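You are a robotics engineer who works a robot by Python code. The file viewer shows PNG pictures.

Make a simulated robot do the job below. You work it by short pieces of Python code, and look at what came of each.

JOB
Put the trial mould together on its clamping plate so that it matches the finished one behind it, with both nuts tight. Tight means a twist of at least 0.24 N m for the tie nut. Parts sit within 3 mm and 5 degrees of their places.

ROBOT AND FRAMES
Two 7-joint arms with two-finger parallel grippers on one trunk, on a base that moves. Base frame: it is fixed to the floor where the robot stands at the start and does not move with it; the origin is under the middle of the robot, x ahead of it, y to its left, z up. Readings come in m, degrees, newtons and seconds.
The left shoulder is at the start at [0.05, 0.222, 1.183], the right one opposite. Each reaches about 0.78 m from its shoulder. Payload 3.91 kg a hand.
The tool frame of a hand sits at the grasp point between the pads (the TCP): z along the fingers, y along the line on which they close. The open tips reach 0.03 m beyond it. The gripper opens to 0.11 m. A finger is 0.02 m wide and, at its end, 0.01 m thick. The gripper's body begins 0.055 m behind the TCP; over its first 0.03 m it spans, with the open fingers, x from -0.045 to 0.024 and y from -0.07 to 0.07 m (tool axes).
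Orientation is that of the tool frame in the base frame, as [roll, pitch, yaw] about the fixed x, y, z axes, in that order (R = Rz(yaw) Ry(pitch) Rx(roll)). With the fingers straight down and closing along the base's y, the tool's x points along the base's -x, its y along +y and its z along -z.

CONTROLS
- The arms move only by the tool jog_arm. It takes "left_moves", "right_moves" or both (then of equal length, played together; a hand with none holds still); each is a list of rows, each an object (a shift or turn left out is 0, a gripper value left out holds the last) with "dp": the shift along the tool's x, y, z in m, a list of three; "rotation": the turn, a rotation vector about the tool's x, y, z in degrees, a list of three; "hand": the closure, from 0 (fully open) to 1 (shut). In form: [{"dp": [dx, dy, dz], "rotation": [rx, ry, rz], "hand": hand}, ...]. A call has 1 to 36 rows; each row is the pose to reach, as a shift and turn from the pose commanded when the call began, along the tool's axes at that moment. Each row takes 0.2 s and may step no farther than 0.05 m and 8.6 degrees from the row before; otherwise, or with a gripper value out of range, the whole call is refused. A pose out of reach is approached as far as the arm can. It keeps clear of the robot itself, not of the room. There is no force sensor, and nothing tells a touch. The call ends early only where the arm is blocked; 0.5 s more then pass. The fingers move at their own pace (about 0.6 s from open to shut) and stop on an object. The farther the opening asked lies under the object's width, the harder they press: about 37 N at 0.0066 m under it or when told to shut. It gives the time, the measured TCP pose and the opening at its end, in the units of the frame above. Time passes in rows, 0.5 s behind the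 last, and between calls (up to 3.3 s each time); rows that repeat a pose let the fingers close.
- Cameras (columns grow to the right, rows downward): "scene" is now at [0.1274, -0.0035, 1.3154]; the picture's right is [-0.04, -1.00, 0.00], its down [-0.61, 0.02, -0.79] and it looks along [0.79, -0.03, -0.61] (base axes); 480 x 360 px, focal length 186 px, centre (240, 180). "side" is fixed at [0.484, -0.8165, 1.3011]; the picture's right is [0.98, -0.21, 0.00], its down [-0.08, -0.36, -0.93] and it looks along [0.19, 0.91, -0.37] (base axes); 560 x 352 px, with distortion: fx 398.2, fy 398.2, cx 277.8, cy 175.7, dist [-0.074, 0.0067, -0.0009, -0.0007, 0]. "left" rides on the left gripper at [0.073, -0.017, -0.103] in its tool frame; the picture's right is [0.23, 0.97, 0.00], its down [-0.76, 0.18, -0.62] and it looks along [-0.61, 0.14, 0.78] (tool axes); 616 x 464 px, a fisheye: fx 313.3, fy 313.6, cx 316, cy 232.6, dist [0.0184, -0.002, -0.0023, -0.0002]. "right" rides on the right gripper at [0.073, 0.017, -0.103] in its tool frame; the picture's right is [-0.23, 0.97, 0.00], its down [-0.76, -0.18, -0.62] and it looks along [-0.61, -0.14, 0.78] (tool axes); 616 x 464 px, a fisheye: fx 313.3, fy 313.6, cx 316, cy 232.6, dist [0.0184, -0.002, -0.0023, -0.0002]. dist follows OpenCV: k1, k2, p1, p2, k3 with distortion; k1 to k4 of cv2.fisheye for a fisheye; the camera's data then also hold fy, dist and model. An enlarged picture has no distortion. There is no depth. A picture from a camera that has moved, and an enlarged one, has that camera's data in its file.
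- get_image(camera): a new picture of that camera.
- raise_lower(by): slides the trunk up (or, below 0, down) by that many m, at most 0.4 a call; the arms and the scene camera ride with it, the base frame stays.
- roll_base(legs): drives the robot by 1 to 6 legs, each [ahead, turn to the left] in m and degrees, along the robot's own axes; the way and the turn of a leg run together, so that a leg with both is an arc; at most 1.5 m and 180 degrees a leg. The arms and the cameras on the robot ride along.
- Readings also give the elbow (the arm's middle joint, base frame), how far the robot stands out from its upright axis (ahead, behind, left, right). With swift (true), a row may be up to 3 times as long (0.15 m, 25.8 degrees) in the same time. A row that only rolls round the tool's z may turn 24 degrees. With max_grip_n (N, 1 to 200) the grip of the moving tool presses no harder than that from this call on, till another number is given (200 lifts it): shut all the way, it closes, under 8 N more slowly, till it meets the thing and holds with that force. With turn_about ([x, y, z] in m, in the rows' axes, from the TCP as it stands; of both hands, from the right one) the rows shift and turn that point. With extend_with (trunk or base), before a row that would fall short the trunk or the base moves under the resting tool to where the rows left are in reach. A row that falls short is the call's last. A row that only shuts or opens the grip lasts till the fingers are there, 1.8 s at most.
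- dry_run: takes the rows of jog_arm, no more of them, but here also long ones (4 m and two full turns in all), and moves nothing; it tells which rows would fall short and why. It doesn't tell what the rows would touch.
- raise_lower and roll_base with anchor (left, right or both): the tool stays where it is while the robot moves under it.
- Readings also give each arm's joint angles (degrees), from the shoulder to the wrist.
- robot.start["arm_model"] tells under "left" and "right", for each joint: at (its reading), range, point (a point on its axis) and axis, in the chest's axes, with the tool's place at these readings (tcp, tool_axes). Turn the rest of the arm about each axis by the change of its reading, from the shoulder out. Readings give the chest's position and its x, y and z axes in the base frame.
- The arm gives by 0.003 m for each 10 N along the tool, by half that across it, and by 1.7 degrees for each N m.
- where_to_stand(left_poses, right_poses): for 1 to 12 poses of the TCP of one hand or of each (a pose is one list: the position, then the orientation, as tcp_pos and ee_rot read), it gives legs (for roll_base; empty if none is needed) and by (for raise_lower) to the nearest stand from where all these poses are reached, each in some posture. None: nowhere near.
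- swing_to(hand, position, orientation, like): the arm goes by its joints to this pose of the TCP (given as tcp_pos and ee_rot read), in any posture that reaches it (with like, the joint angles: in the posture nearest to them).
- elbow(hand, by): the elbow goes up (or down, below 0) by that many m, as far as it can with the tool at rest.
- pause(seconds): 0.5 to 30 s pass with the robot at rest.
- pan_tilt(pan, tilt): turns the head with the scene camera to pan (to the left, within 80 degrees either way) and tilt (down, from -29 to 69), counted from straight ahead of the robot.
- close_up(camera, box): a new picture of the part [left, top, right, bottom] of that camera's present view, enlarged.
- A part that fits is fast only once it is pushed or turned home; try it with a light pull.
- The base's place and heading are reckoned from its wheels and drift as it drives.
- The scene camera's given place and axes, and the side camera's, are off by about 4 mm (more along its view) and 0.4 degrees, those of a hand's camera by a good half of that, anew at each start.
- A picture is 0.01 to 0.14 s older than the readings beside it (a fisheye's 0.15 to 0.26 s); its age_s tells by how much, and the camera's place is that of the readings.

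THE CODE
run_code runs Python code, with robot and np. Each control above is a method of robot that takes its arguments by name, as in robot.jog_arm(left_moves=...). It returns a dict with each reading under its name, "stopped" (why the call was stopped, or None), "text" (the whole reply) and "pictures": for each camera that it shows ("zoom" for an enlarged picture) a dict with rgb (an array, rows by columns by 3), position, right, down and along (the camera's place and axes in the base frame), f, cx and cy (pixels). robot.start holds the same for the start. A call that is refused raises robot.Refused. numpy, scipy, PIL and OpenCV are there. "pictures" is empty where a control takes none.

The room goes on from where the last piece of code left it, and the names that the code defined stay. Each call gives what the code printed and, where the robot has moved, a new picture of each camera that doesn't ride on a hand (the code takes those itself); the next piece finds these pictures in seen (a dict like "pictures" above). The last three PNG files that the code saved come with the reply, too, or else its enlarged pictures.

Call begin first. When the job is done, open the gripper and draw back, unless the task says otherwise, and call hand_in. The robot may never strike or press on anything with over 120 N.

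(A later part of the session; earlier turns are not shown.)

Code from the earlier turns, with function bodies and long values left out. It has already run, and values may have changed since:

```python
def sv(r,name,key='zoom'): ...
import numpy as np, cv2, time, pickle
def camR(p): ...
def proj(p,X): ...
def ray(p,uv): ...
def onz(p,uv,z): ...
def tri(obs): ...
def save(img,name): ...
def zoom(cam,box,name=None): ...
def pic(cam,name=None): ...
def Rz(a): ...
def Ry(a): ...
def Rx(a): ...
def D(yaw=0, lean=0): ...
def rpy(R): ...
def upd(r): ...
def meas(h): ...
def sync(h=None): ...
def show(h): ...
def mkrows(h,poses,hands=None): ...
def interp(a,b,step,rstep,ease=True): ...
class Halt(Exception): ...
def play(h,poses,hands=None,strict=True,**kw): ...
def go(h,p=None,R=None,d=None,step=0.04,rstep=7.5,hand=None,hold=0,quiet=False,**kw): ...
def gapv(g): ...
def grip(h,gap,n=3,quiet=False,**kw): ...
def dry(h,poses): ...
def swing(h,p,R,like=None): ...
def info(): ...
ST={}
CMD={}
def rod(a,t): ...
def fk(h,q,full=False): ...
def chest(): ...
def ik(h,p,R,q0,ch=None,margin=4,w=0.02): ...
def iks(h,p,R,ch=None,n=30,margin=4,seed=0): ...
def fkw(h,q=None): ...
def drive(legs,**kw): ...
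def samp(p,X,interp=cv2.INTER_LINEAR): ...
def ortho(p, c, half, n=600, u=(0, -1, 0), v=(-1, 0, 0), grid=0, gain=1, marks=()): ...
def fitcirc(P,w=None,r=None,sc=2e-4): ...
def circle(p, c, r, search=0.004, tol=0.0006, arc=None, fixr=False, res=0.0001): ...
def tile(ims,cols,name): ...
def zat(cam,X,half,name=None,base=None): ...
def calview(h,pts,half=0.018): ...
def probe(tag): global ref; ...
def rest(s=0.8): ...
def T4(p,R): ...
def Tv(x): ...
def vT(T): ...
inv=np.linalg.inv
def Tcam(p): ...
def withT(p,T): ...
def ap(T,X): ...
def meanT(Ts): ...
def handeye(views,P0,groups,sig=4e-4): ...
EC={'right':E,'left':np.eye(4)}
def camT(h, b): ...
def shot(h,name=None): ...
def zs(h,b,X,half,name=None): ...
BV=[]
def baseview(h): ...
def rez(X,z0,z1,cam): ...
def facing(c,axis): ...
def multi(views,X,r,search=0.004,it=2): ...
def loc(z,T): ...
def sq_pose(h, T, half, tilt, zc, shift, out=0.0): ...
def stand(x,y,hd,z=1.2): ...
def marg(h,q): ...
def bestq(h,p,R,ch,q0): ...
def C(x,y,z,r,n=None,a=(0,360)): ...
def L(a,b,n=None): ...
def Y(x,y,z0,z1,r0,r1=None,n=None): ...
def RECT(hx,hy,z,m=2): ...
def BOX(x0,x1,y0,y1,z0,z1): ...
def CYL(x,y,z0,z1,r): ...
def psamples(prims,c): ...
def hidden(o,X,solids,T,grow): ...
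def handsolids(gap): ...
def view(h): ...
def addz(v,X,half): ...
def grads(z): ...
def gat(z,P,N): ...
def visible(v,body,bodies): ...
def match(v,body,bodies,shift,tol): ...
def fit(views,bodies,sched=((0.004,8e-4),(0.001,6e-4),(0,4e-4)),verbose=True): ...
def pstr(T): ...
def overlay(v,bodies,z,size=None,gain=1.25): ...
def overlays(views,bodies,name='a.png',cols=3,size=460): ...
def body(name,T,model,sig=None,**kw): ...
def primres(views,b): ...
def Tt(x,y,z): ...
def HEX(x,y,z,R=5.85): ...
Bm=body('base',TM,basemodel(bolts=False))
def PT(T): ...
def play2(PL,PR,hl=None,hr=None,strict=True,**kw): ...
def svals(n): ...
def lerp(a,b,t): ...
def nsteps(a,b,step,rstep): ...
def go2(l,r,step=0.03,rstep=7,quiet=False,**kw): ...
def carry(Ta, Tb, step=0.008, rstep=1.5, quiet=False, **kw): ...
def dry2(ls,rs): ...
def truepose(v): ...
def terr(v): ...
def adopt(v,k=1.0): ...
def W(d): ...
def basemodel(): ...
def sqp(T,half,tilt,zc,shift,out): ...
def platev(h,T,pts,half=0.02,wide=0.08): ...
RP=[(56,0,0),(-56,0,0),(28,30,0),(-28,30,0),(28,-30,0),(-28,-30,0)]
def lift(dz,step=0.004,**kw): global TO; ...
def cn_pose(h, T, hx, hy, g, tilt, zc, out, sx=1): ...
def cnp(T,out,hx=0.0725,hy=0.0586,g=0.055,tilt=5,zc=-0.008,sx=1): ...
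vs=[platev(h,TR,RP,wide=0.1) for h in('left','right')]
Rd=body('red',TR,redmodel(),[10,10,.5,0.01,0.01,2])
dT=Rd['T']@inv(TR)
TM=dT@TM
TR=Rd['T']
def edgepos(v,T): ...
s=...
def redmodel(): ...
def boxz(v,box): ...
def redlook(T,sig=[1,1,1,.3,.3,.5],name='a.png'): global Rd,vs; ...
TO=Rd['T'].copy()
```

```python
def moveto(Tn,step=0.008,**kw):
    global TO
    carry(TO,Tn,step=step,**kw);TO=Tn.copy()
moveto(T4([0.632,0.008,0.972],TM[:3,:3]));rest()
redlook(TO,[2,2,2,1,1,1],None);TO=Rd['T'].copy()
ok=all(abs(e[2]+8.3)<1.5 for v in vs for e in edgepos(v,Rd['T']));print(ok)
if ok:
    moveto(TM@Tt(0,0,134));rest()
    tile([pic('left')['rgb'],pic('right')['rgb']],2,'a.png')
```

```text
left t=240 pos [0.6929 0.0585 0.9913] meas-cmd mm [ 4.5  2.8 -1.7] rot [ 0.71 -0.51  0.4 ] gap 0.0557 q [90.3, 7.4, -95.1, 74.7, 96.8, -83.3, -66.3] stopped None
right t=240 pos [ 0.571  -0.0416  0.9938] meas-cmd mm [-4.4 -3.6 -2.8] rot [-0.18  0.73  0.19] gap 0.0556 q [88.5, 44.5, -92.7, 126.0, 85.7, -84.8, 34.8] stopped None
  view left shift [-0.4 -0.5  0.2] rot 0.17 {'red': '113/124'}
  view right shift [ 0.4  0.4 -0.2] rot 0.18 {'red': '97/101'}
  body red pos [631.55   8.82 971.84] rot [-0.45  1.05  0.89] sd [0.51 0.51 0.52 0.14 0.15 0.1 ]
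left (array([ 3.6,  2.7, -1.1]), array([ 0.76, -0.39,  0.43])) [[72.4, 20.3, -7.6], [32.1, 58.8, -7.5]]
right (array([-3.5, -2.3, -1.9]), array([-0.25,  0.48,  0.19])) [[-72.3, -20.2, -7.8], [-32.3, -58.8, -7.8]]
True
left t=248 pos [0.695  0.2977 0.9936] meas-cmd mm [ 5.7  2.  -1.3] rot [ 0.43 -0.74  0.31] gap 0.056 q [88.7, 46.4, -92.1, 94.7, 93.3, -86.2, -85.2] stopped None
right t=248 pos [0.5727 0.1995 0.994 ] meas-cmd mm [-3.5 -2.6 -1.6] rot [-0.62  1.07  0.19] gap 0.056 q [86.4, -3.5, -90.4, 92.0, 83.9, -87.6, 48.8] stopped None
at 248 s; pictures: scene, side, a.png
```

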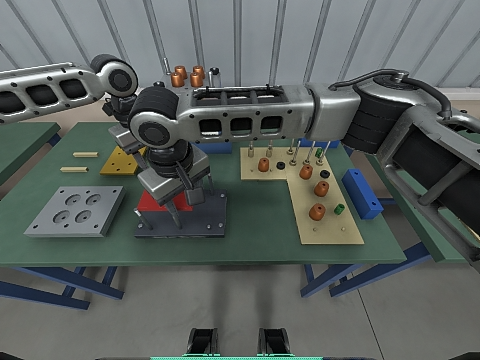

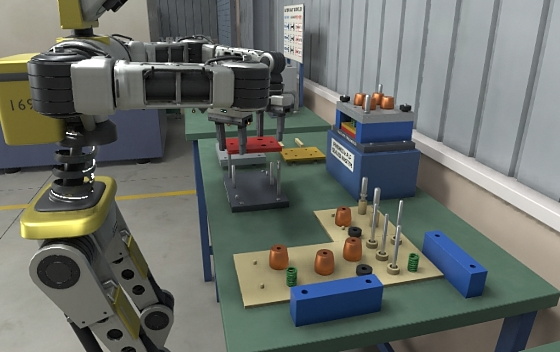

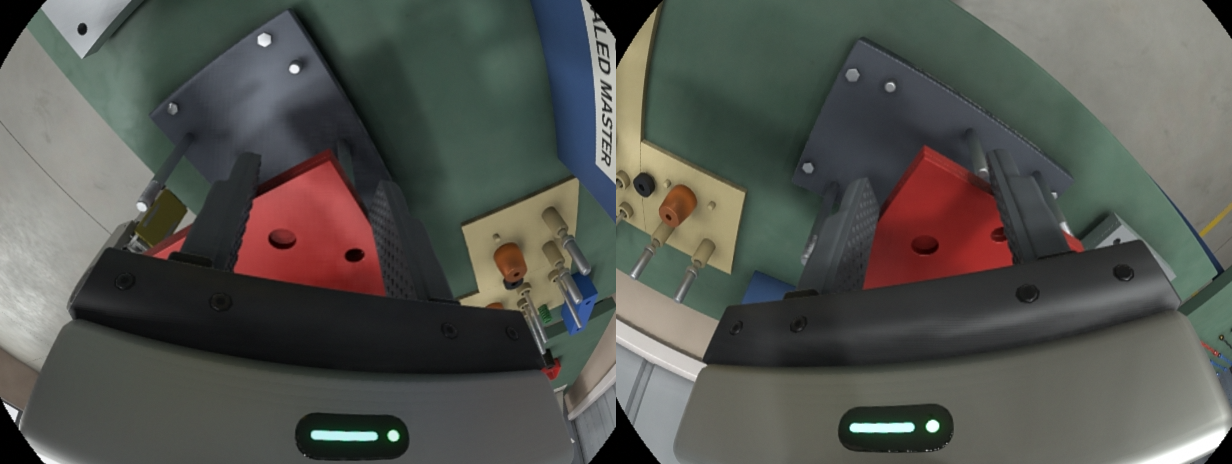

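```python
BP=[(58,80,8),(-58,-80,8),(50,112,4),(-50,112,4),(50,-112,4),(-50,-112,4),(-58,80,100),(58,-80,100),(-58,80,25),(58,-80,25),(56,0,20),(-56,0,20)]
def addpts(v,T,pts,half,occ=()):
    o=v['T'][:3,3]
    for X in pts:
        X=ap(T,np.array(X)*1e-3)
        if v['h'] in EC and hidden(o,X[None],handsolids(ST[v['h']+'_finger_gap']),truepose(v),-0.003)[0]: continue
        if any(hidden(o,X[None],b['solids'],b['T'],-0.003)[0] for b in occ if b.get('solids')): continue
        addz(v,X,half)
def rel(T): return pstr(inv(TM)@T)
def mlook(model,T,pts,extra=(),name='a.png',bsig=[.7,.7,.5,.01,.01,.15],sig=[2,2,2,1,1,1],cams=('left','right'),bp=None):
    global vs,Ob,Bm,TM,BS
    Ob=body('part',T,model,sig);Bm=body('base',TM,basemodel(),bsig);BS=[Ob,Bm]+list(extra);vs=[]
    for h in cams:
        v=view(h);addpts(v,T,pts,0.022);addpts(v,TM,BP if bp is None else bp,0.022,[Ob]+list(extra));boxz(v,[150,10,470,330]);vs.append(v)
    fit(vs,BS,sched=((0.006,1e-3),(0.003,8e-4),(0.001,6e-4),(0,4e-4)))
    TM=Bm['T'];print('IN MOULD',rel(Ob['T']))
    for v in vs: print(v['h'],terr(v),edgepos(v,Ob['T']))
    if name: tile([overlay(v,BS,v['zs'][-1]) for v in vs],2,name)
moveto(TM@Tt(0,0,90));rest()
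RPP=RP+[(62,48,0),(-62,-48,0)]
mlook(redmodel(),TO,RPP,bsig=[2,2,.5,.01,.01,.3]);TO=Ob['T'].copy()
z=zoom('side',[210,140,304,199],'b.png')
```

```text
left t=250 pos [0.6939 0.2968 0.9505] meas-cmd mm [ 4.6  1.1 -0.4] rot [ 0.35 -0.39  0.2 ] gap 0.056 q [85.5, 45.4, -96.9, 92.9, 91.1, -79.4, -86.0] stopped None
right t=250 pos [0.5731 0.1989 0.949 ] meas-cmd mm [-3.1 -3.2 -2.6] rot [-0.47  0.93  0.29] gap 0.0562 q [82.4, -3.6, -96.0, 90.7, 79.6, -82.1, 48.5] stopped None
  view left shift [-1.  -0.7 -1.2] rot 0.66 {'part': '105/135', 'base': '77/127'}
  view right shift [0.9 0.6 2.4] rot 0.53 {'part': '51/106', 'base': '98/125'}
  body part pos [633.28 249.11 926.24] rot [-0.02  0.16  0.57] sd [0.48 0.47 0.35 0.12 0.12 0.08]
  body base pos [633.51 250.03 837.79] rot [-0.   -0.    0.85] sd [0.49 0.48 0.35 0.01 0.01 0.08]
IN MOULD pos [-0.24 -0.92 88.44] rot [-0.02  0.16 -0.29]
left (array([ 3.9,  2.6, -2.1]), array([ 0.9 , -0.75,  0.31])) [[72.3, 20.5, -6.5], [31.8, 59.1, -6.6]]
right (array([-3.2, -2.4, -1.2]), array([-0.55,  1.39,  0.25])) [[-73.2, -20.8, -5.1], [-32.5, -59.5, -5.5]]
at 251 s; pictures: scene, side, a.png, b.png
```

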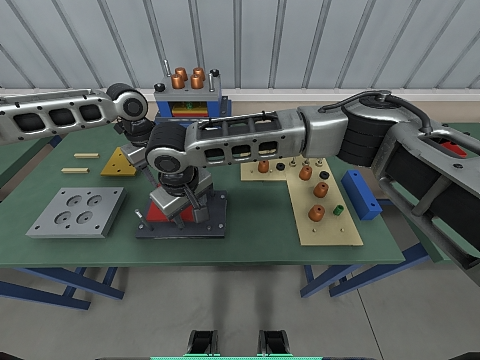

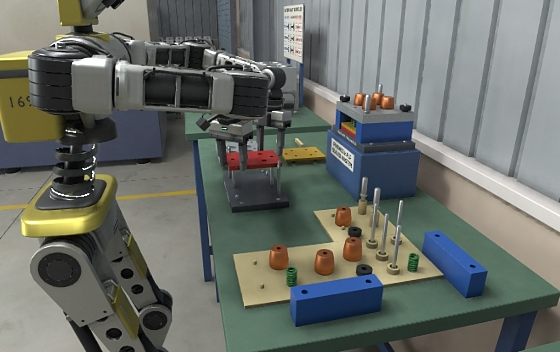

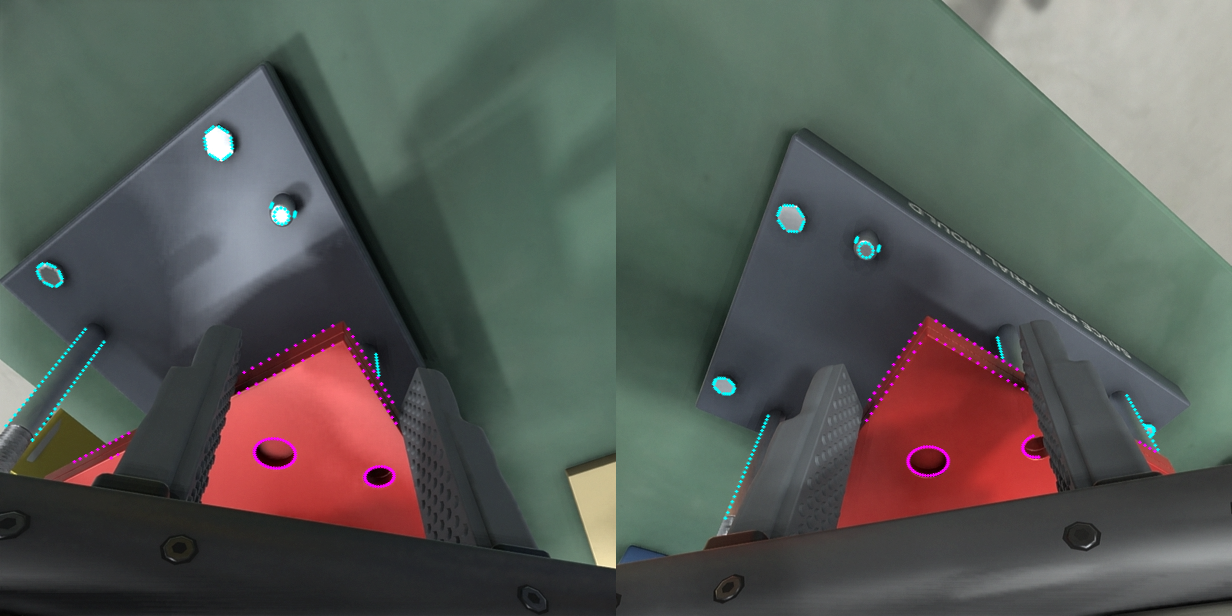

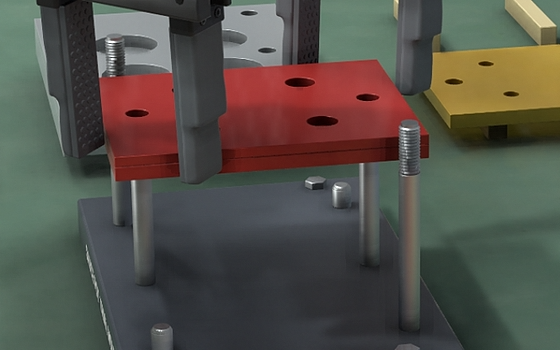

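```python
for v in vs: 
    print(v['h'])
    for b in BS[:2]: primres([v],b)
overlays(vs,BS,'a.png',cols=5,size=330)
```

```text
left
0 circ [56.  0.  0.] 33 med -0.04 mad 0.14
2 circ [28. 30.  0.] 45 med -0.05 mad 0.14
6 line [-70.  59.   0.] 13 med -0.01 mad 0.11
8 line [ 72. -57.   0.] 12 med -0.13 mad 0.13
10 line [-70.  59. -12.] 20 med 0.07 mad 0.07
12 line [ 72. -57. -12.] 12 med -0.03 mad 0.03
1 cyl [56.  0.] 9 med 0.03 mad 0.03
4 circ [58. 80. 12.] 12 med -0.04 mad 0.17
5 cyl [58. 80.] 10 med -0.32 mad 0.32
6 line [ 55. 113.   4.] 4 med -0.07 mad 0.07
7 line [ 52. 117.   4.] 4 med 0.54 mad 0.54
8 line [ 47. 116.   4.] 4 med 0.34 mad 0.34
9 line [ 45. 111.   4.] 4 med 0.04 mad 0.04
10 line [ 48. 107.   4.] 4 med -0.19 mad 0.19
11 line [ 53. 108.   4.] 4 med 0.02 mad 0.02
12 line [-45. 113.   4.] 4 med 0.40 mad 0.40
13 line [-48. 117.   4.] 4 med 0.40 mad 0.40
14 line [-53. 116.   4.] 4 med 0.08 mad 0.08
15 line [-55. 111.   4.] 4 med -0.06 mad 0.06
16 line [-52. 107.   4.] 4 med -0.00 mad 0.02
17 line [-47. 108.   4.] 4 med 0.15 mad 0.15
21 cyl [-58.  80.] 44 med -0.13 mad 0.19
right
1 circ [-56.   0.   0.] 15 med 0.05 mad 0.38
5 circ [-28. -30.   0.] 42 med -0.00 mad 0.43
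7 line [-70. -59.   0.] 10 med -0.19 mad 0.19
9 line [-72. -57.   0.] 12 med -0.07 mad 0.11
11 line [-70. -59. -12.] 11 med -0.06 mad 0.06
13 line [-72. -57. -12.] 12 med 0.09 mad 0.09
3 cyl [ 58. -80.] 19 med -0.07 mad 0.15
13 line [-48. 117.   4.] 3 med 0.01 mad 0.01
14 line [-53. 116.   4.] 4 med 0.22 mad 0.22
15 line [-55. 111.   4.] 4 med -0.07 mad 0.07
19 cyl [-56.   0.] 8 med 0.04 mad 0.04
21 cyl [-58.  80.] 15 med 0.02 mad 0.09
22 circ [-58. -80.  12.] 11 med 0.17 mad 0.20
23 cyl [-58. -80.] 10 med -0.41 mad 0.41
24 line [  55. -111.    4.] 4 med -0.11 mad 0.11
25 line [  52. -107.    4.] 4 med -0.35 mad 0.35
26 line [  47. -108.    4.] 4 med 0.01 mad 0.01
27 line [  45. -113.    4.] 4 med 0.00 mad 0.10
28 line [  48. -117.    4.] 4 med -0.05 mad 0.05
29 line [  53. -116.    4.] 4 med -0.05 mad 0.05
30 line [ -45. -111.    4.] 4 med -0.02 mad 0.02
31 line [ -48. -107.    4.] 3 med -0.20 mad 0.20
32 line [ -53. -108.    4.] 4 med -0.16 mad 0.16
33 line [ -55. -113.    4.] 4 med 0.03 mad 0.03
34 line [ -52. -117.    4.] 4 med 0.10 mad 0.10
35 line [ -47. -116.    4.] 4 med 0.19 mad 0.19
at 251 s; pictures: a.png
```

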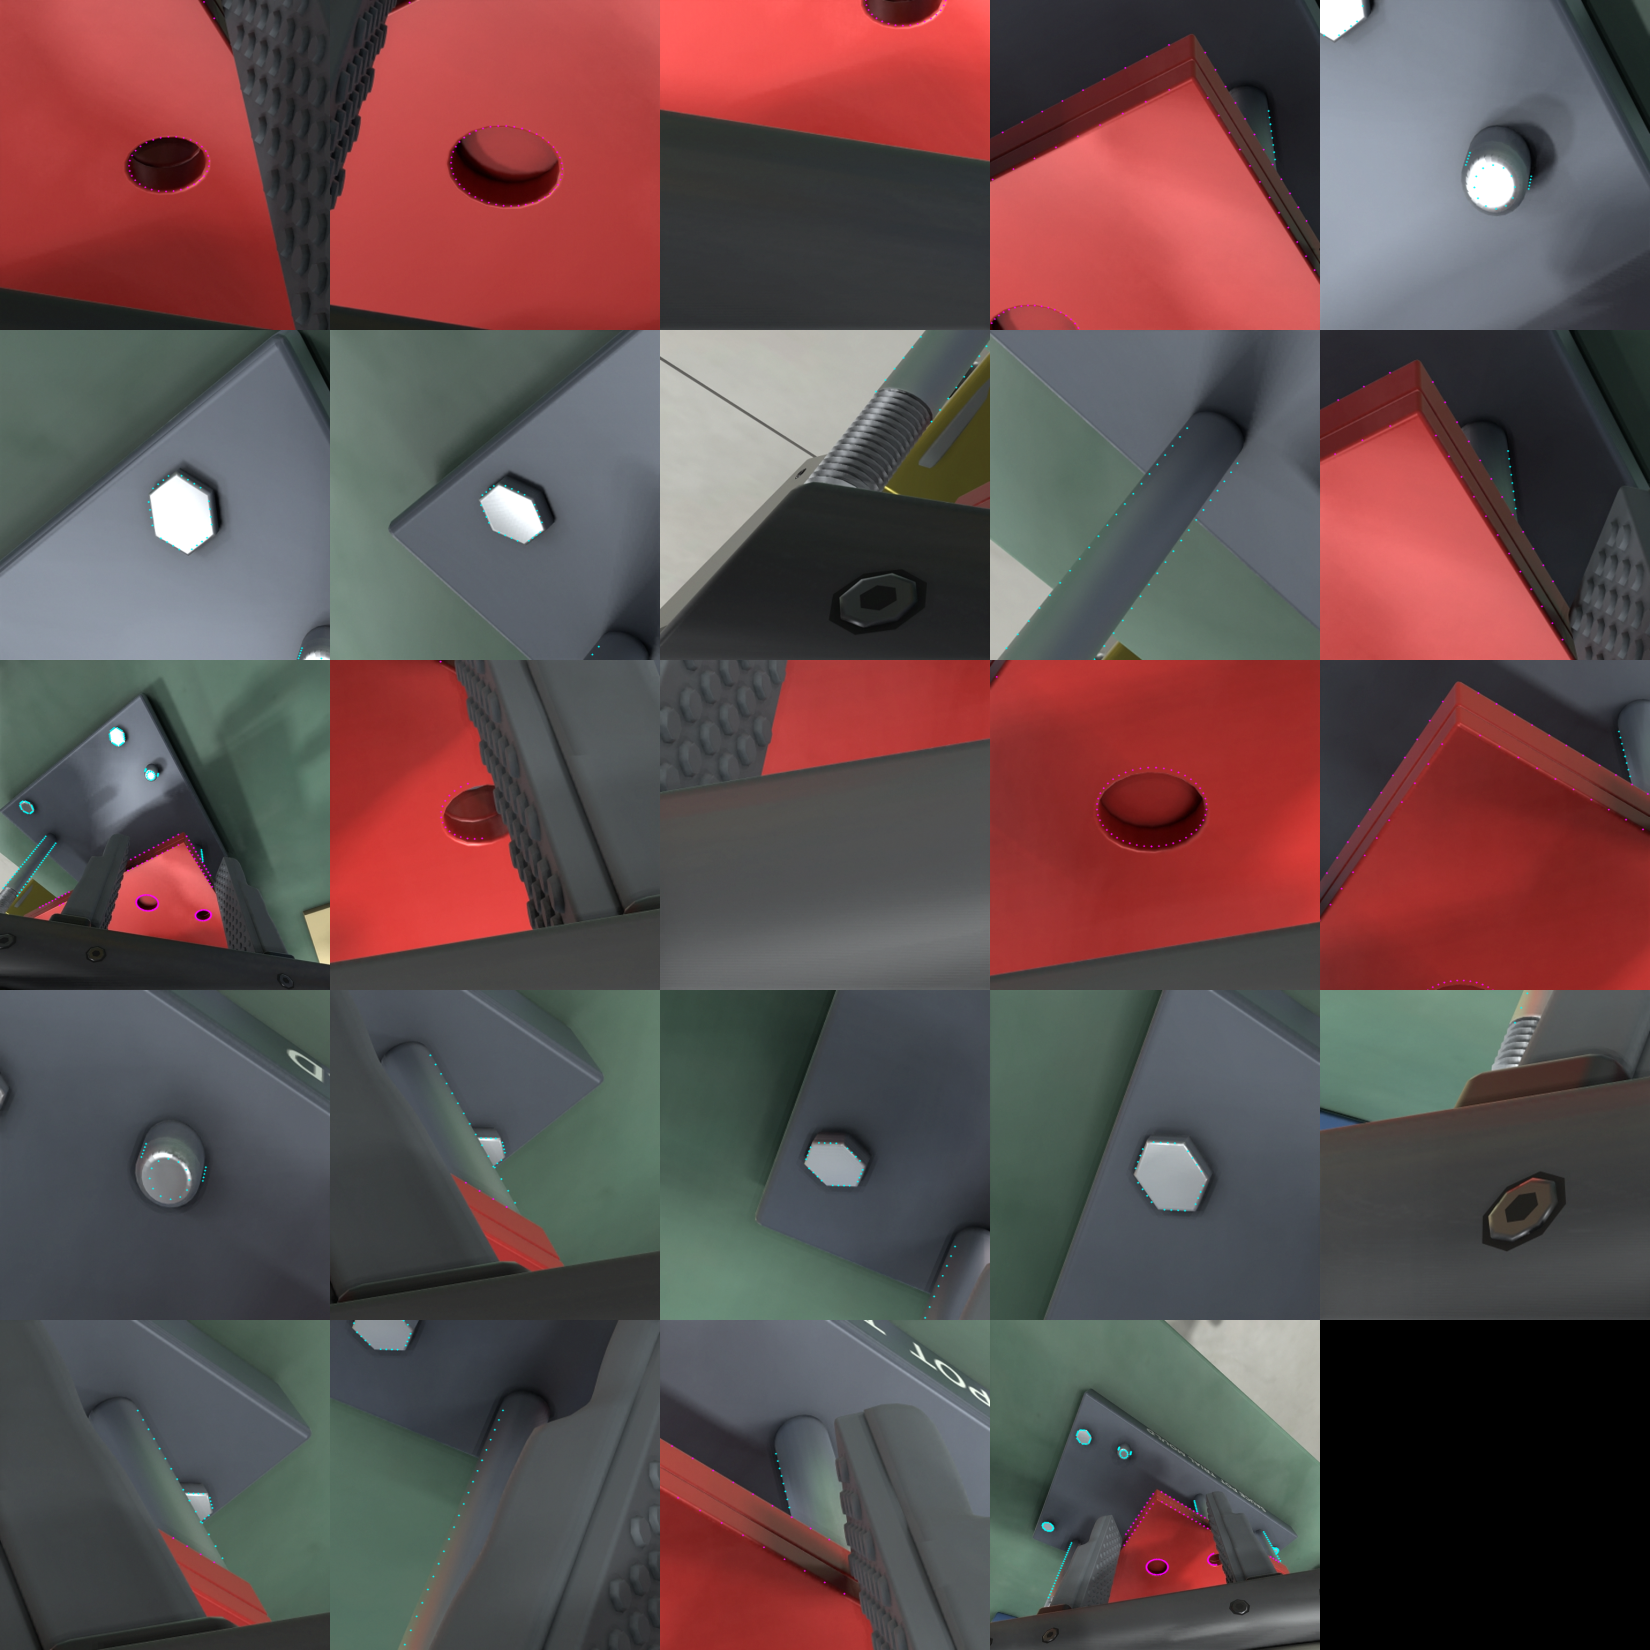

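```python
def reset(views):
    for v in views: v['T']=v['T0'].copy()
SCH=((0.006,1e-3),(0.003,8e-4),(0.002,8e-4),(0.001,6e-4),(0.001,6e-4),(0,5e-4),(0,4e-4))
reset(vs);Ob=body('part',TM@Tt(0,0,90),redmodel(),[2,2,2,1,1,1]);fit(vs,[Ob],SCH)
for v in vs: print(v['h'],terr(v),edgepos(v,Ob['T']))
reset(vs);Ob['sig']=None;Op=dict(Ob);Op['prims']=[];Bm=body('base',TM,basemodel(),[2,2,2,.01,.01,1]);fit(vs,[Op,Bm],SCH);print(pstr(inv(Bm['T'])@Ob['T']))
# old views: free bolts
ov=[dict(h=o['h'],b=o['b'],T=Tcam(o['b']),zs=[o[k] for k in o if k not in('b','h')],hands={o['h']:(None,0.11)},sig=np.r_[[7e-4]*3,[np.radians(0.12)]*3]) for o in BV]
T0=T4([0.63242,0.2514,0.8383],Rz(1.17));bm=basemodel();B0=body('base',T0,([p for p in bm[0] if (p[0]=='cyl' and p[3]>0.02) or (p[0]=='circ' and p[2]>0.0035)],bm[1]),[1,1,1,.01,.01,.3]);fit(ov,[B0],verbose=False);T0=B0['T'];B0['sig']=None
fs=[body('b%d,%d'%(a,b),T0@Tt(a,b,4.4),(HEX(0,0,0),[]),[1,1,1,.01,.01,.01]) for a in(50,-50) for b in(112,-112)]
fit(ov,[B0]+fs,sched=((0.001,5e-4),(0,4e-4),(0,3e-4)),verbose=False)
for f in fs: print(f['name'],pstr(inv(T0)@f['T']),f['q'],np.round(f['sd'][:3],2))
```

```text
view left shift [-0.4 -0.5 -0.7] rot 0.13 {'part': '117/136'}
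  view right shift [0.5 0.7 0.7] rot 0.09 {'part': '102/110'}
  body part pos [633.09 248.61 927.79] rot [-0.02 -0.22  0.64] sd [0.51 0.51 0.51 0.14 0.13 0.09]
left (array([ 4. ,  2.1, -0.9]), array([ 0.44, -0.47,  0.3 ])) [[72.5, 20.1, -7.0], [32.0, 58.8, -7.1]]
right (array([-2.7, -2.3, -2.2]), array([-0.55,  0.79,  0.3 ])) [[-72.2, -20.1, -7.4], [-31.6, -58.8, -7.6]]
  view left shift [-0.6 -0.1 -1.4] rot 0.62 {'base': '80/128'}
  view right shift [0.6 0.1 1.5] rot 0.41 {'base': '109/125'}
  body base pos [633.75 250.59 837.64] rot [-0.01 -0.01  0.78] sd [0.5  0.49 0.5  0.01 0.01 0.08]
pos [-0.68 -1.98 90.15] rot [-0.01 -0.21 -0.14]
b50,112 pos [ 50.15 111.14   5.44] rot [-0. -0.  0.] (72, 72) [0.08 0.07 0.2 ]
b50,-112 pos [  50.29 -111.2     5.26] rot [-0. -0. -0.] (41, 48) [0.22 0.27 0.47]
b-50,112 pos [-49.96 111.03   5.46] rot [-0. -0. -0.] (46, 49) [0.05 0.09 0.2 ]
b-50,-112 pos [ -49.81 -111.26    5.27] rot [0. 0. 0.] (50, 50) [0.05 0.12 0.34]
at 251 s; pictures: none, as the robot has not moved
```

```python
def basemodel():
    P=[];S=[BOX(-76,76,-120,120,-17,1)]
    for s in(1,-1):
        P+=[C(s*56,0,72.1,3.05,16),Y(s*56,0,3,68,5),C(s*58,-s*80,104,4.0),Y(s*58,-s*80,3,80,5),C(s*58,s*80,11.9,3.05,10)]
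        S+=[CYL(s*56,0,0,70.5,5),CYL(s*58,-s*80,0,103,5),CYL(s*58,s*80,0,10.5,5)]
        P+=HEX(50,s*111.05,5.45,5.9)+HEX(-50,s*111.05,5.45,5.9)
    return P,S
reset(vs);Ob=body('part',Ob['T'],redmodel(),[2,2,2,1,1,1]);Bm=body('base',TM,basemodel(),[2,2,1,.01,.01,1]);BS=[Ob,Bm];fit(vs,BS,SCH)
TM=Bm['T'];print(rel(Ob['T']))
for v in vs: print(v['h'],terr(v),edgepos(v,Ob['T']))
def mlook(model,T,pts,extra=(),name='a.png',bsig=[.7,.7,.5,.01,.01,.15],sig=[2,2,2,1,1,1],cams=('left','right'),bp=None):
    global vs,Ob,Bm,TM,BS
    Ob=body('part',T,model,sig);Bm=body('base',TM,basemodel(),bsig);BS=[Ob,Bm]+list(extra);vs=[]
    for h in cams:
        v=view(h);addpts(v,T,pts,0.022);addpts(v,TM,BP if bp is None else bp,0.022,[Ob]+list(extra));boxz(v,[150,10,470,330]);vs.append(v)
    fit(vs,BS,SCH)
    TM=Bm['T'];print('IN MOULD',rel(Ob['T']))
    for v in vs: print(v['h'],terr(v),edgepos(v,Ob['T']))
    if name: tile([overlay(v,BS,v['zs'][-1]) for v in vs],2,name)
```

```text
view left shift [-0.7 -0.3 -0.7] rot 0.33 {'part': '123/136', 'base': '90/116'}
  view right shift [0.6 0.4 1. ] rot 0.13 {'part': '96/110', 'base': '109/113'}
  body part pos [633.11 248.6  927.32] rot [-0.31 -0.25  0.5 ] sd [0.48 0.47 0.44 0.1  0.11 0.08]
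  body base pos [634.09 249.45 837.43] rot [-0.   -0.    0.84] sd [0.48 0.48 0.44 0.01 0.01 0.08]
pos [-0.98 -0.84 89.89] rot [-0.31 -0.24 -0.34]
left (array([ 4.2,  2.2, -1.1]), array([ 0.37, -0.78,  0.24])) [[72.7, 20.4, -6.6], [32.1, 59.0, -6.7]]
right (array([-2.8, -2.4, -2.1]), array([-0.5 ,  0.98,  0.31])) [[-72.5, -20.3, -6.8], [-31.7, -59.0, -7.4]]
at 251 s; pictures: none, as the robot has not moved
```

```python
TO=Ob['T'].copy();moveto(TM@Tt(0,0,86),step=0.002,quiet=True);rest()
mlook(redmodel(),TO,RPP);TO=Ob['T'].copy()
```

```text
view left shift [-1.  -0.3 -0.7] rot 0.34 {'part': '122/136', 'base': '90/114'}
  view right shift [0.4 0.1 0.6] rot 0.20 {'part': '93/104', 'base': '103/108'}
  body part pos [633.97 250.02 923.31] rot [-0.01 -0.13  1.05] sd [0.4  0.4  0.35 0.12 0.11 0.08]
  body base pos [634.65 249.52 837.49] rot [-0.   -0.    0.86] sd [0.41 0.4  0.35 0.01 0.01 0.07]
IN MOULD pos [-0.67  0.5  85.82] rot [-0.01 -0.12  0.19]
left (array([ 3.8,  2.9, -0.9]), array([ 0.58, -1.16,  0.39])) [[72.8, 20.5, -6.4], [32.3, 59.0, -6.6]]
right (array([-2.8, -1.9, -2.2]), array([-0.88,  0.99,  0.42])) [[-72.4, -20.4, -6.8], [-32.0, -58.9, -7.3]]
at 253 s; pictures: scene, side, a.png
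```

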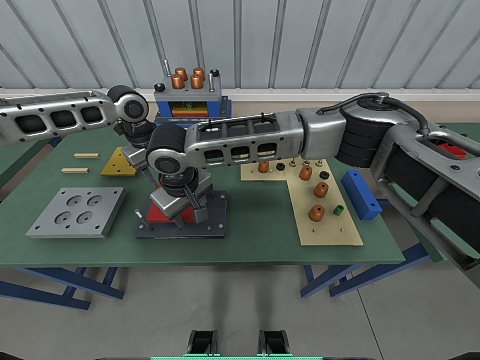

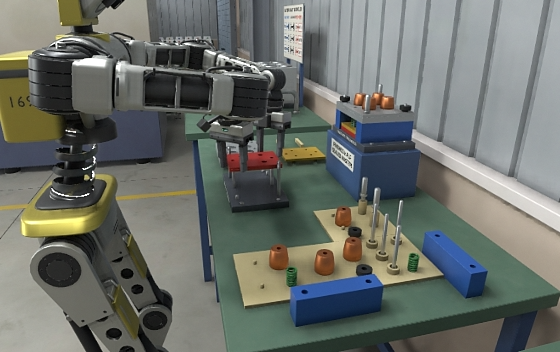

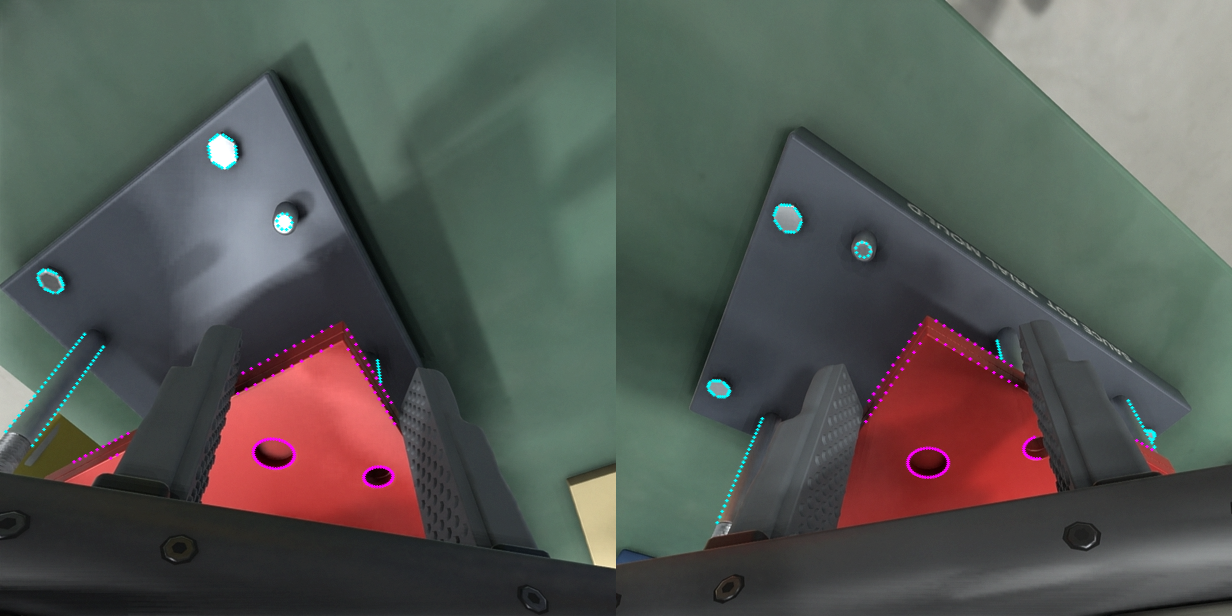

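```python
moveto(TM@Tt(-0.1,0.15,79),step=0.0015,quiet=True);rest(0.6)
mlook(redmodel(),W([0,0,0.001])@TO,RPP);print('aimed',rel(TO))
z=zoom('side',[210,140,304,199],'b.png')
```

```text
view left shift [-1.1 -0.2 -0.2] rot 0.39 {'part': '123/136', 'base': '81/105'}
  view right shift [1.3 0.5 0.7] rot 0.21 {'part': '89/110', 'base': '104/107'}
  body part pos [634.71 248.91 916.45] rot [-0.2   0.34  0.78] sd [0.4  0.4  0.35 0.1  0.11 0.08]
  body base pos [634.47 249.33 837.3 ] rot [-0.   -0.    0.89] sd [0.41 0.4  0.35 0.01 0.01 0.07]
IN MOULD pos [ 0.23 -0.43 79.15] rot [-0.2   0.34 -0.11]
left (array([ 4.1,  2. , -1.4]), array([ 0.6 , -0.8 ,  0.32])) [[72.7, 20.4, -6.5], [32.3, 58.9, -6.5]]
right (array([-2.8, -2.6, -1.6]), array([-0.84,  0.92,  0.41])) [[-72.4, -20.5, -6.7], [-31.9, -58.9, -7.0]]
aimed pos [ 0.08  0.34 79.19] rot [-0.   -0.   -0.02]
at 256 s; pictures: scene, side, a.png, b.png
```

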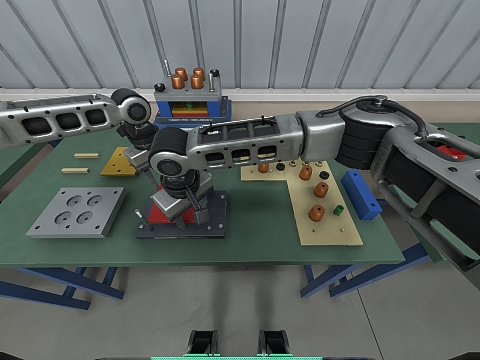

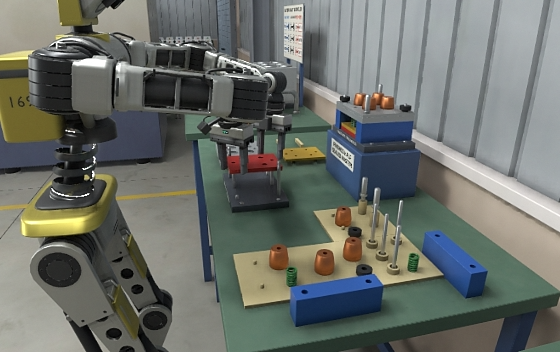

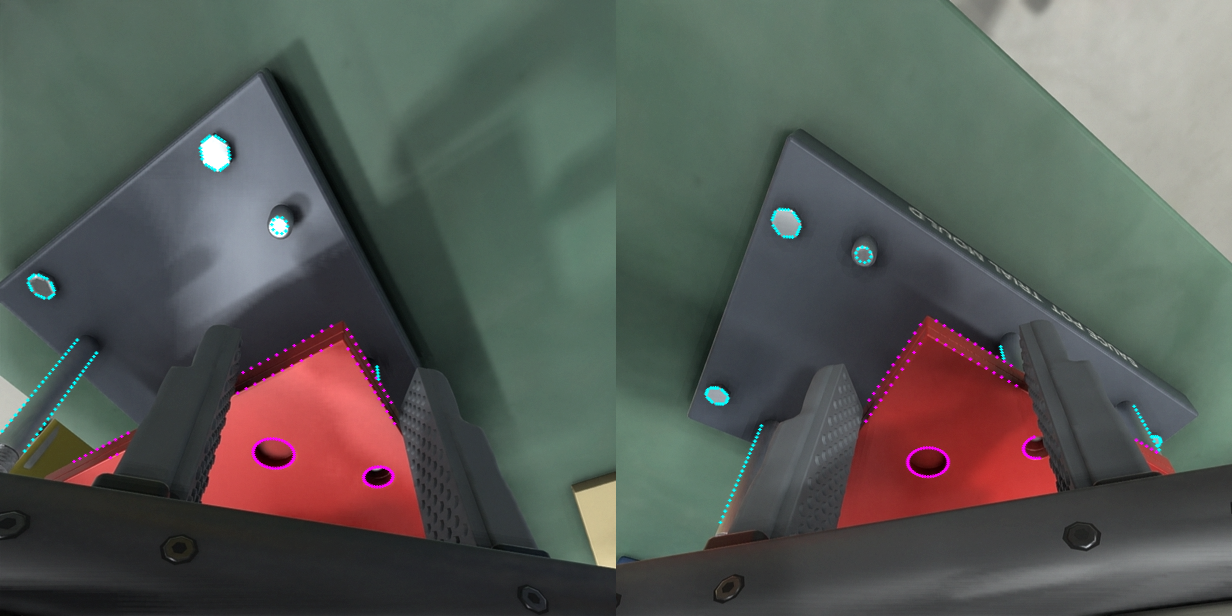

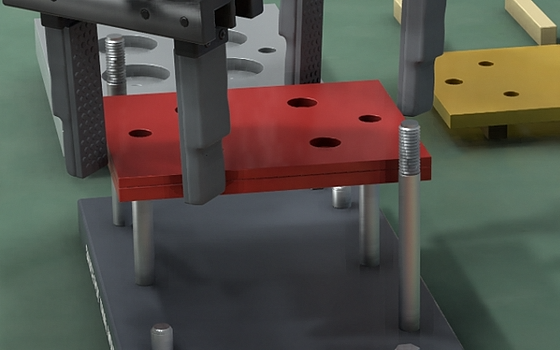

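```python
TO=Ob['T'].copy();moveto(TM@Tt(0,0,45),step=0.004,quiet=True);rest(0.6)
mlook(redmodel(),TO,RPP,name=None)
if abs((inv(TM)@Ob['T'])[2,3]-0.045)<0.003:
    TO=Ob['T'].copy();moveto(TM@Tt(0,0,18),step=0.004,quiet=True);moveto(TM@Tt(0,0,12.5),step=0.0015,quiet=True);rest(0.6)
    mlook(redmodel(),TO,RPP)
    z=zoom('side',[210,160,304,219],'b.png')
```

```text
view left shift [-0.8 -0.3  0.3] rot 0.20 {'part': '106/121', 'base': '82/97'}
  view right shift [ 0.8  0.4 -0.5] rot 0.20 {'part': '85/103', 'base': '68/76'}
  body part pos [634.77 249.12 881.59] rot [0.46 0.06 0.79] sd [0.4  0.41 0.35 0.11 0.11 0.08]
  body base pos [634.44 249.22 837.47] rot [-0.   -0.    0.91] sd [0.4  0.4  0.36 0.01 0.01 0.07]
IN MOULD pos [ 0.33 -0.11 44.12] rot [ 0.47  0.06 -0.11]
left (array([ 4.7,  1.7, -1.6]), array([ 0.68, -0.6 ,  0.17])) [[72.8, 20.4, -6.2], [32.3, 59.0, -6.3]]
right (array([-2.6, -2.5, -2.6]), array([-0.87,  0.92,  0.14])) [[-72.3, -20.2, -6.9], [-31.9, -58.8, -6.8]]
  view left shift [-0.3 -0.1 -0.6] rot 0.26 {'part': '102/119', 'base': '71/77'}
  view right shift [ 0.7  0.7 -0.1] rot 0.25 {'part': '64/75', 'base': '60/65'}
  body part pos [634.54 249.29 850.79] rot [ 0.4  -0.63  1.08] sd [0.41 0.41 0.36 0.15 0.11 0.08]
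  body base pos [634.03 248.66 837.76] rot [-0.    0.    0.85] sd [0.4  0.4  0.35 0.01 0.01 0.07]
IN MOULD pos [ 0.51  0.62 13.04] rot [ 0.4  -0.63  0.23]
left (array([4.2, 1.8, 0.1]), array([ 0.78, -1.  ,  0.42])) [[72.5, 20.3, -6.2], [32.0, 58.8, -6.4]]
right (array([-2.9, -3.1, -1.8]), array([-0.44,  0.7 ,  0.3 ])) [[-73.0, -20.3, -5.8], [-32.2, -59.3, -6.0]]
at 264 s; pictures: scene, side, a.png, b.png
```

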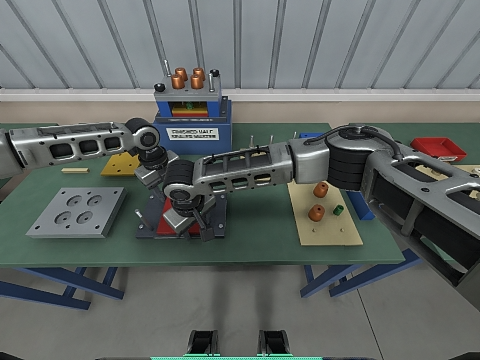

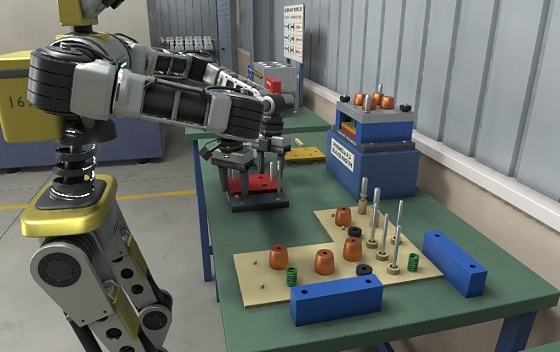

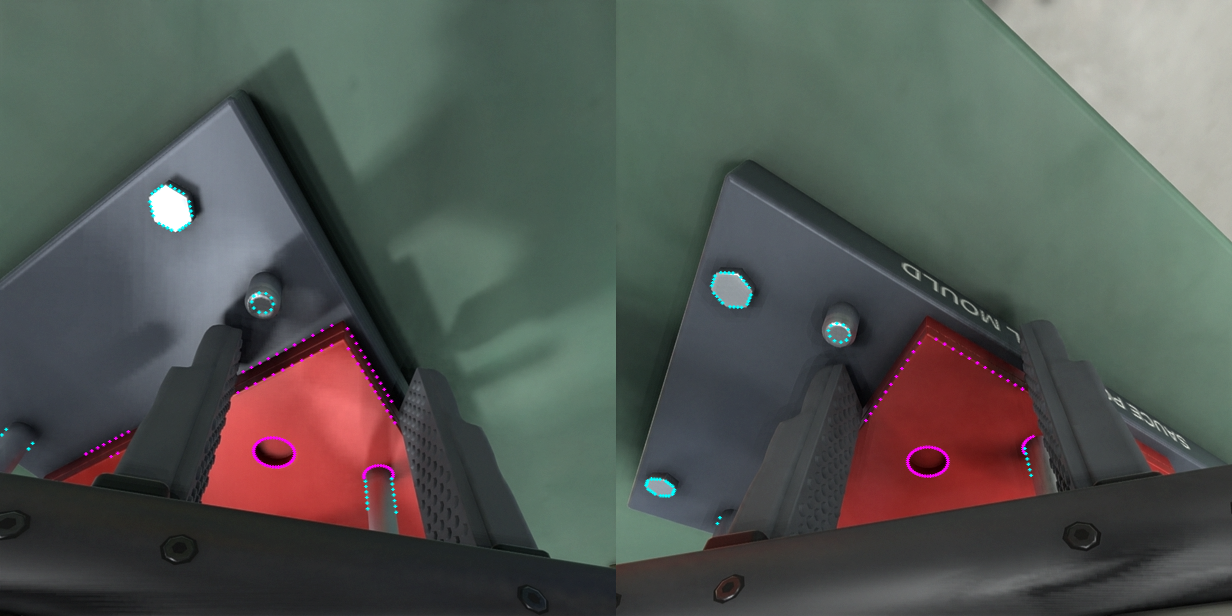

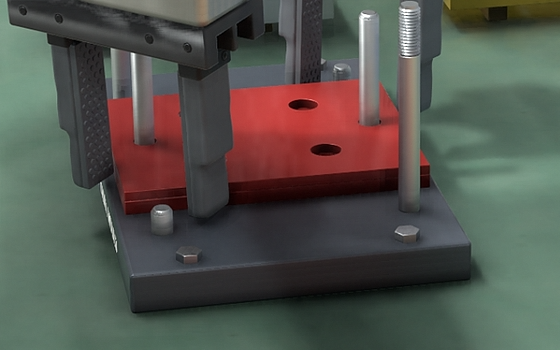

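```python
def spread(d,**kw):
    u=CMD['left'][0]-CMD['right'][0];u[2]=0;u/=np.linalg.norm(u)
    return go2((CMD['left'][0]+u*d,CMD['left'][1]),(CMD['right'][0]-u*d,CMD['right'][1]),**kw)
def up2(dz,**kw): return go2((CMD['left'][0]+[0,0,dz],CMD['left'][1]),(CMD['right'][0]+[0,0,dz],CMD['right'][1]),**kw)
spread(0.006,step=0.002,quiet=True)
play2([CMD['left']]*2,[CMD['right']]*2,gapv(0.064),gapv(0.064))
up2(0.03,step=0.01,quiet=True);up2(0.11,step=0.03);rest()
mlook(redmodel(),TM@Tt(0,0,13),RPP,sig=[1,1,2,.3,.3,.5])
```

```text
left t=270 pos [0.6966 0.3    1.0148] meas-cmd mm [ 2.  -1.   0.4] rot [ 0.08 -0.16  0.13] gap 0.0637 q [91.1, 46.2, -92.5, 93.4, 95.7, -87.6, -85.9] stopped None
right t=270 pos [0.5726 0.1976 1.0179] meas-cmd mm [-0.3 -1.3  2.8] rot [ 0.01 -0.09  0.09] gap 0.064 q [88.4, -2.7, -89.2, 93.6, 84.9, -88.0, 49.2] stopped None
  view left shift [-0.6 -0.3  0. ] rot 0.25 {'part': '311/366', 'base': '187/224'}
  view right shift [ 0.5 -0.2  0.1] rot 0.30 {'part': '336/400', 'base': '229/259'}
  body part pos [634.26 249.18 851.4 ] rot [-0.07 -0.09  0.95] sd [0.38 0.38 0.35 0.03 0.03 0.07]
  body base pos [634.   248.88 837.62] rot [-0.  -0.   0.8] sd [0.38 0.38 0.35 0.01 0.01 0.07]
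IN MOULD pos [ 0.26  0.3  13.77] rot [-0.06 -0.09  0.15]
left (array([ 1.7, -1.1, -0.2]), array([ 0.05, -0.38,  0.1 ])) [[77.5, 18.3, 133.9], [31.5, 62.3, 133.6]]
right (array([ 0.5, -1.3,  1.7]), array([-0.09,  0.25,  0.16])) [[-76.2, -19.7, 136.3], [-29.9, -63.9, 136.2]]
at 270 s; pictures: scene, side, a.png
```

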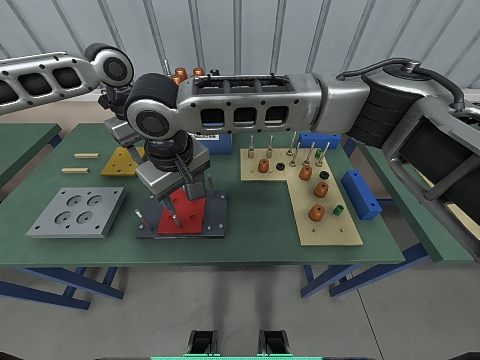

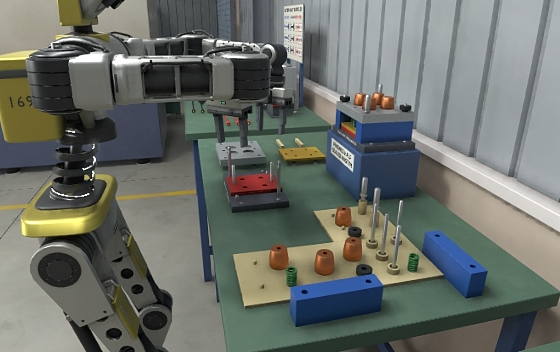

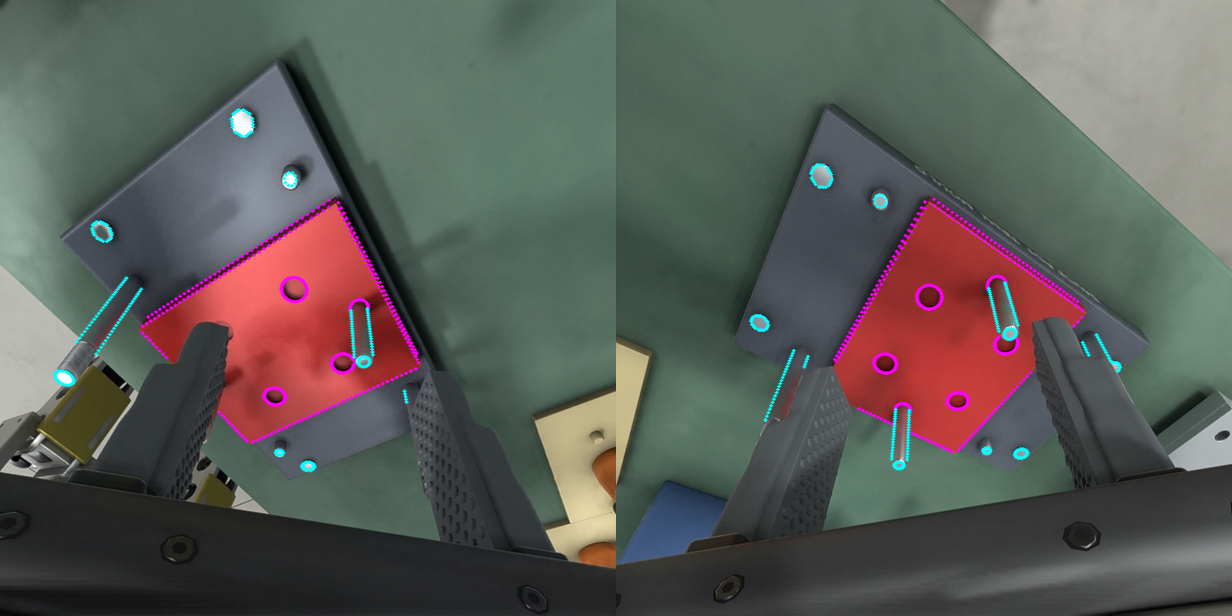

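```python
RED_REL=Tt(0,0,-1.8)@inv(TM)@Ob['T'];RED_REL[:3,:3]=Rz(0.15);TM=TM@Tt(0,0,1.8)
def basemodel():
    P=[];S=[BOX(-76,76,-120,120,-20,0)]
    for s in(1,-1):
        P+=[C(s*56,0,70.3,3.05,16),Y(s*56,0,2,66,5),C(s*58,-s*80,102.2,4.0),Y(s*58,-s*80,2,78,5),C(s*58,s*80,10.1,3.05,10)]
        S+=[CYL(s*56,0,0,68.7,5),CYL(s*58,-s*80,0,101,5),CYL(s*58,s*80,0,8.7,5)]
        P+=HEX(50,s*111.05,3.65,5.9)+HEX(-50,s*111.05,3.65,5.9)
    return P,S
go2(([0.55,0.42,1.08],D(-90,5)),([0.56,-0.12,1.08],D(0)),hl=0,hr=0)
drive([[0.095,0],[0,20]])
print(dry('right',[([0.78,-0.10,1.02],D(0))]))
go('right',[0.78,-0.10,1.02],D(0));rest();v1=view('right');save(v1['b'],'a.png');z=addz(v1,[0.84,-0.11,0.86],0.11);save(z,'b.png')
```

```text
left t=274 pos [0.5514 0.4192 1.0798] meas-cmd mm [ 1.4 -0.8 -0.2] rot [-0.    0.2   0.08] gap 0.1099 q [97.5, 84.9, -85.3, 124.4, 101.4, -96.5, -49.4] stopped None
right t=274 pos [ 0.5584 -0.1226  1.0776] meas-cmd mm [-1.6 -2.6 -2.4] rot [ 0.1 -0.  -0.1] gap 0.1094 q [90.6, 59.7, -77.5, 129.5, 98.6, -99.6, 70.7] stopped None
{'robot x, y, heading': [0.3232, 0.0893, 20.6], 'chest position': [0.3227, 0.0855, 1.2096], 'trunk travel left (down, up)': [-0.452, 0.03], 'stands out': [0.395, 0.293, 0.579, 0.531], 'head pan, tilt': [0.1, 50.1], 'left_elbow': [0.234, 0.6061, 1.2165], 'right_elbow': [0.6911, -0.2766, 1.2152]}
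every row is in reach
right t=278 pos [ 0.7801 -0.1016  1.0194] meas-cmd mm [ 0.1 -1.6 -0.6] rot [0.1 0.4 0.2] gap 0.1094 q [81.1, 77.8, -80.1, 118.6, 89.3, -92.0, 60.8] stopped None
at 279 s; pictures: scene, side, a.png, b.png
```

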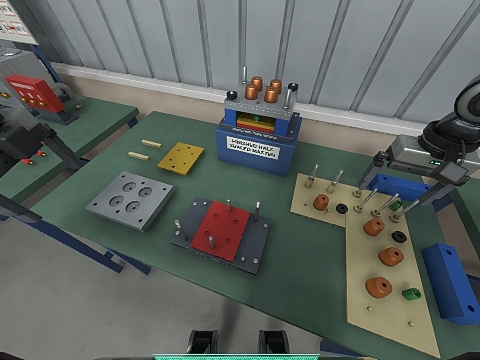

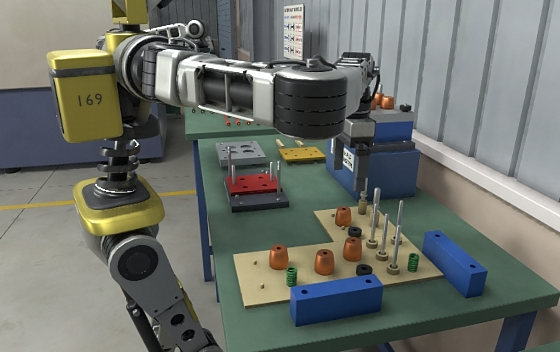

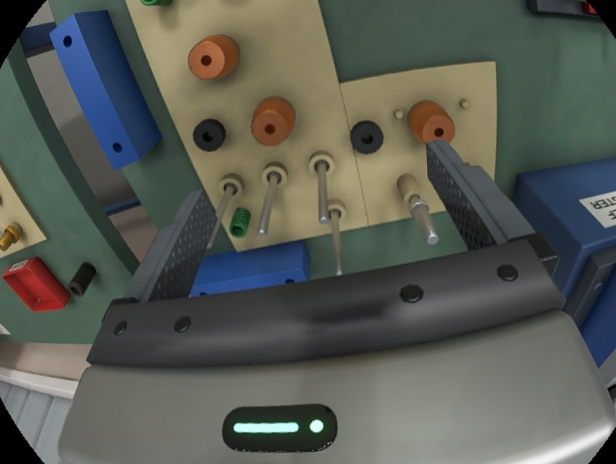

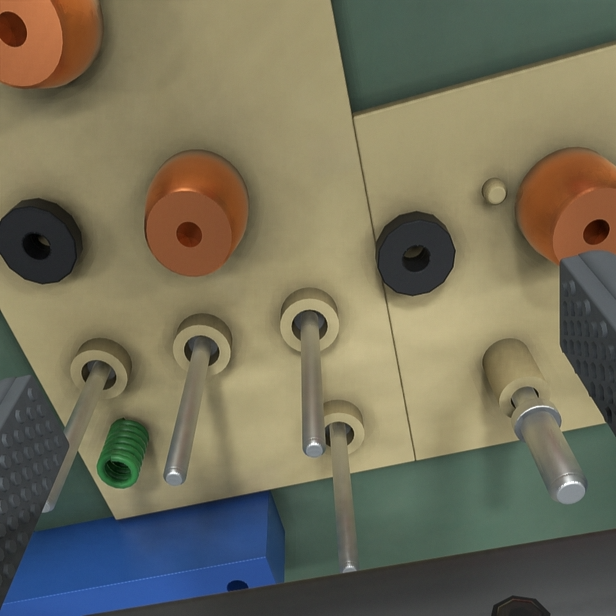

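```python
go('right',[0.84,-0.11,1.03],D(0),quiet=True);rest();v2=view('right');z2=addz(v2,[0.88,-0.11,0.88],0.11)
go('right',[0.86,-0.13,1.03],D(80),quiet=True);rest();v3=view('right');z3=addz(v3,[0.87,-0.10,0.88],0.12)
tile([z2['rgb'],z3['rgb']],2,'a.png');tile([v2['b']['rgb'],v3['b']['rgb']],2,'b.png')
```

```text
at 284 s; pictures: scene, side, a.png, b.png
```

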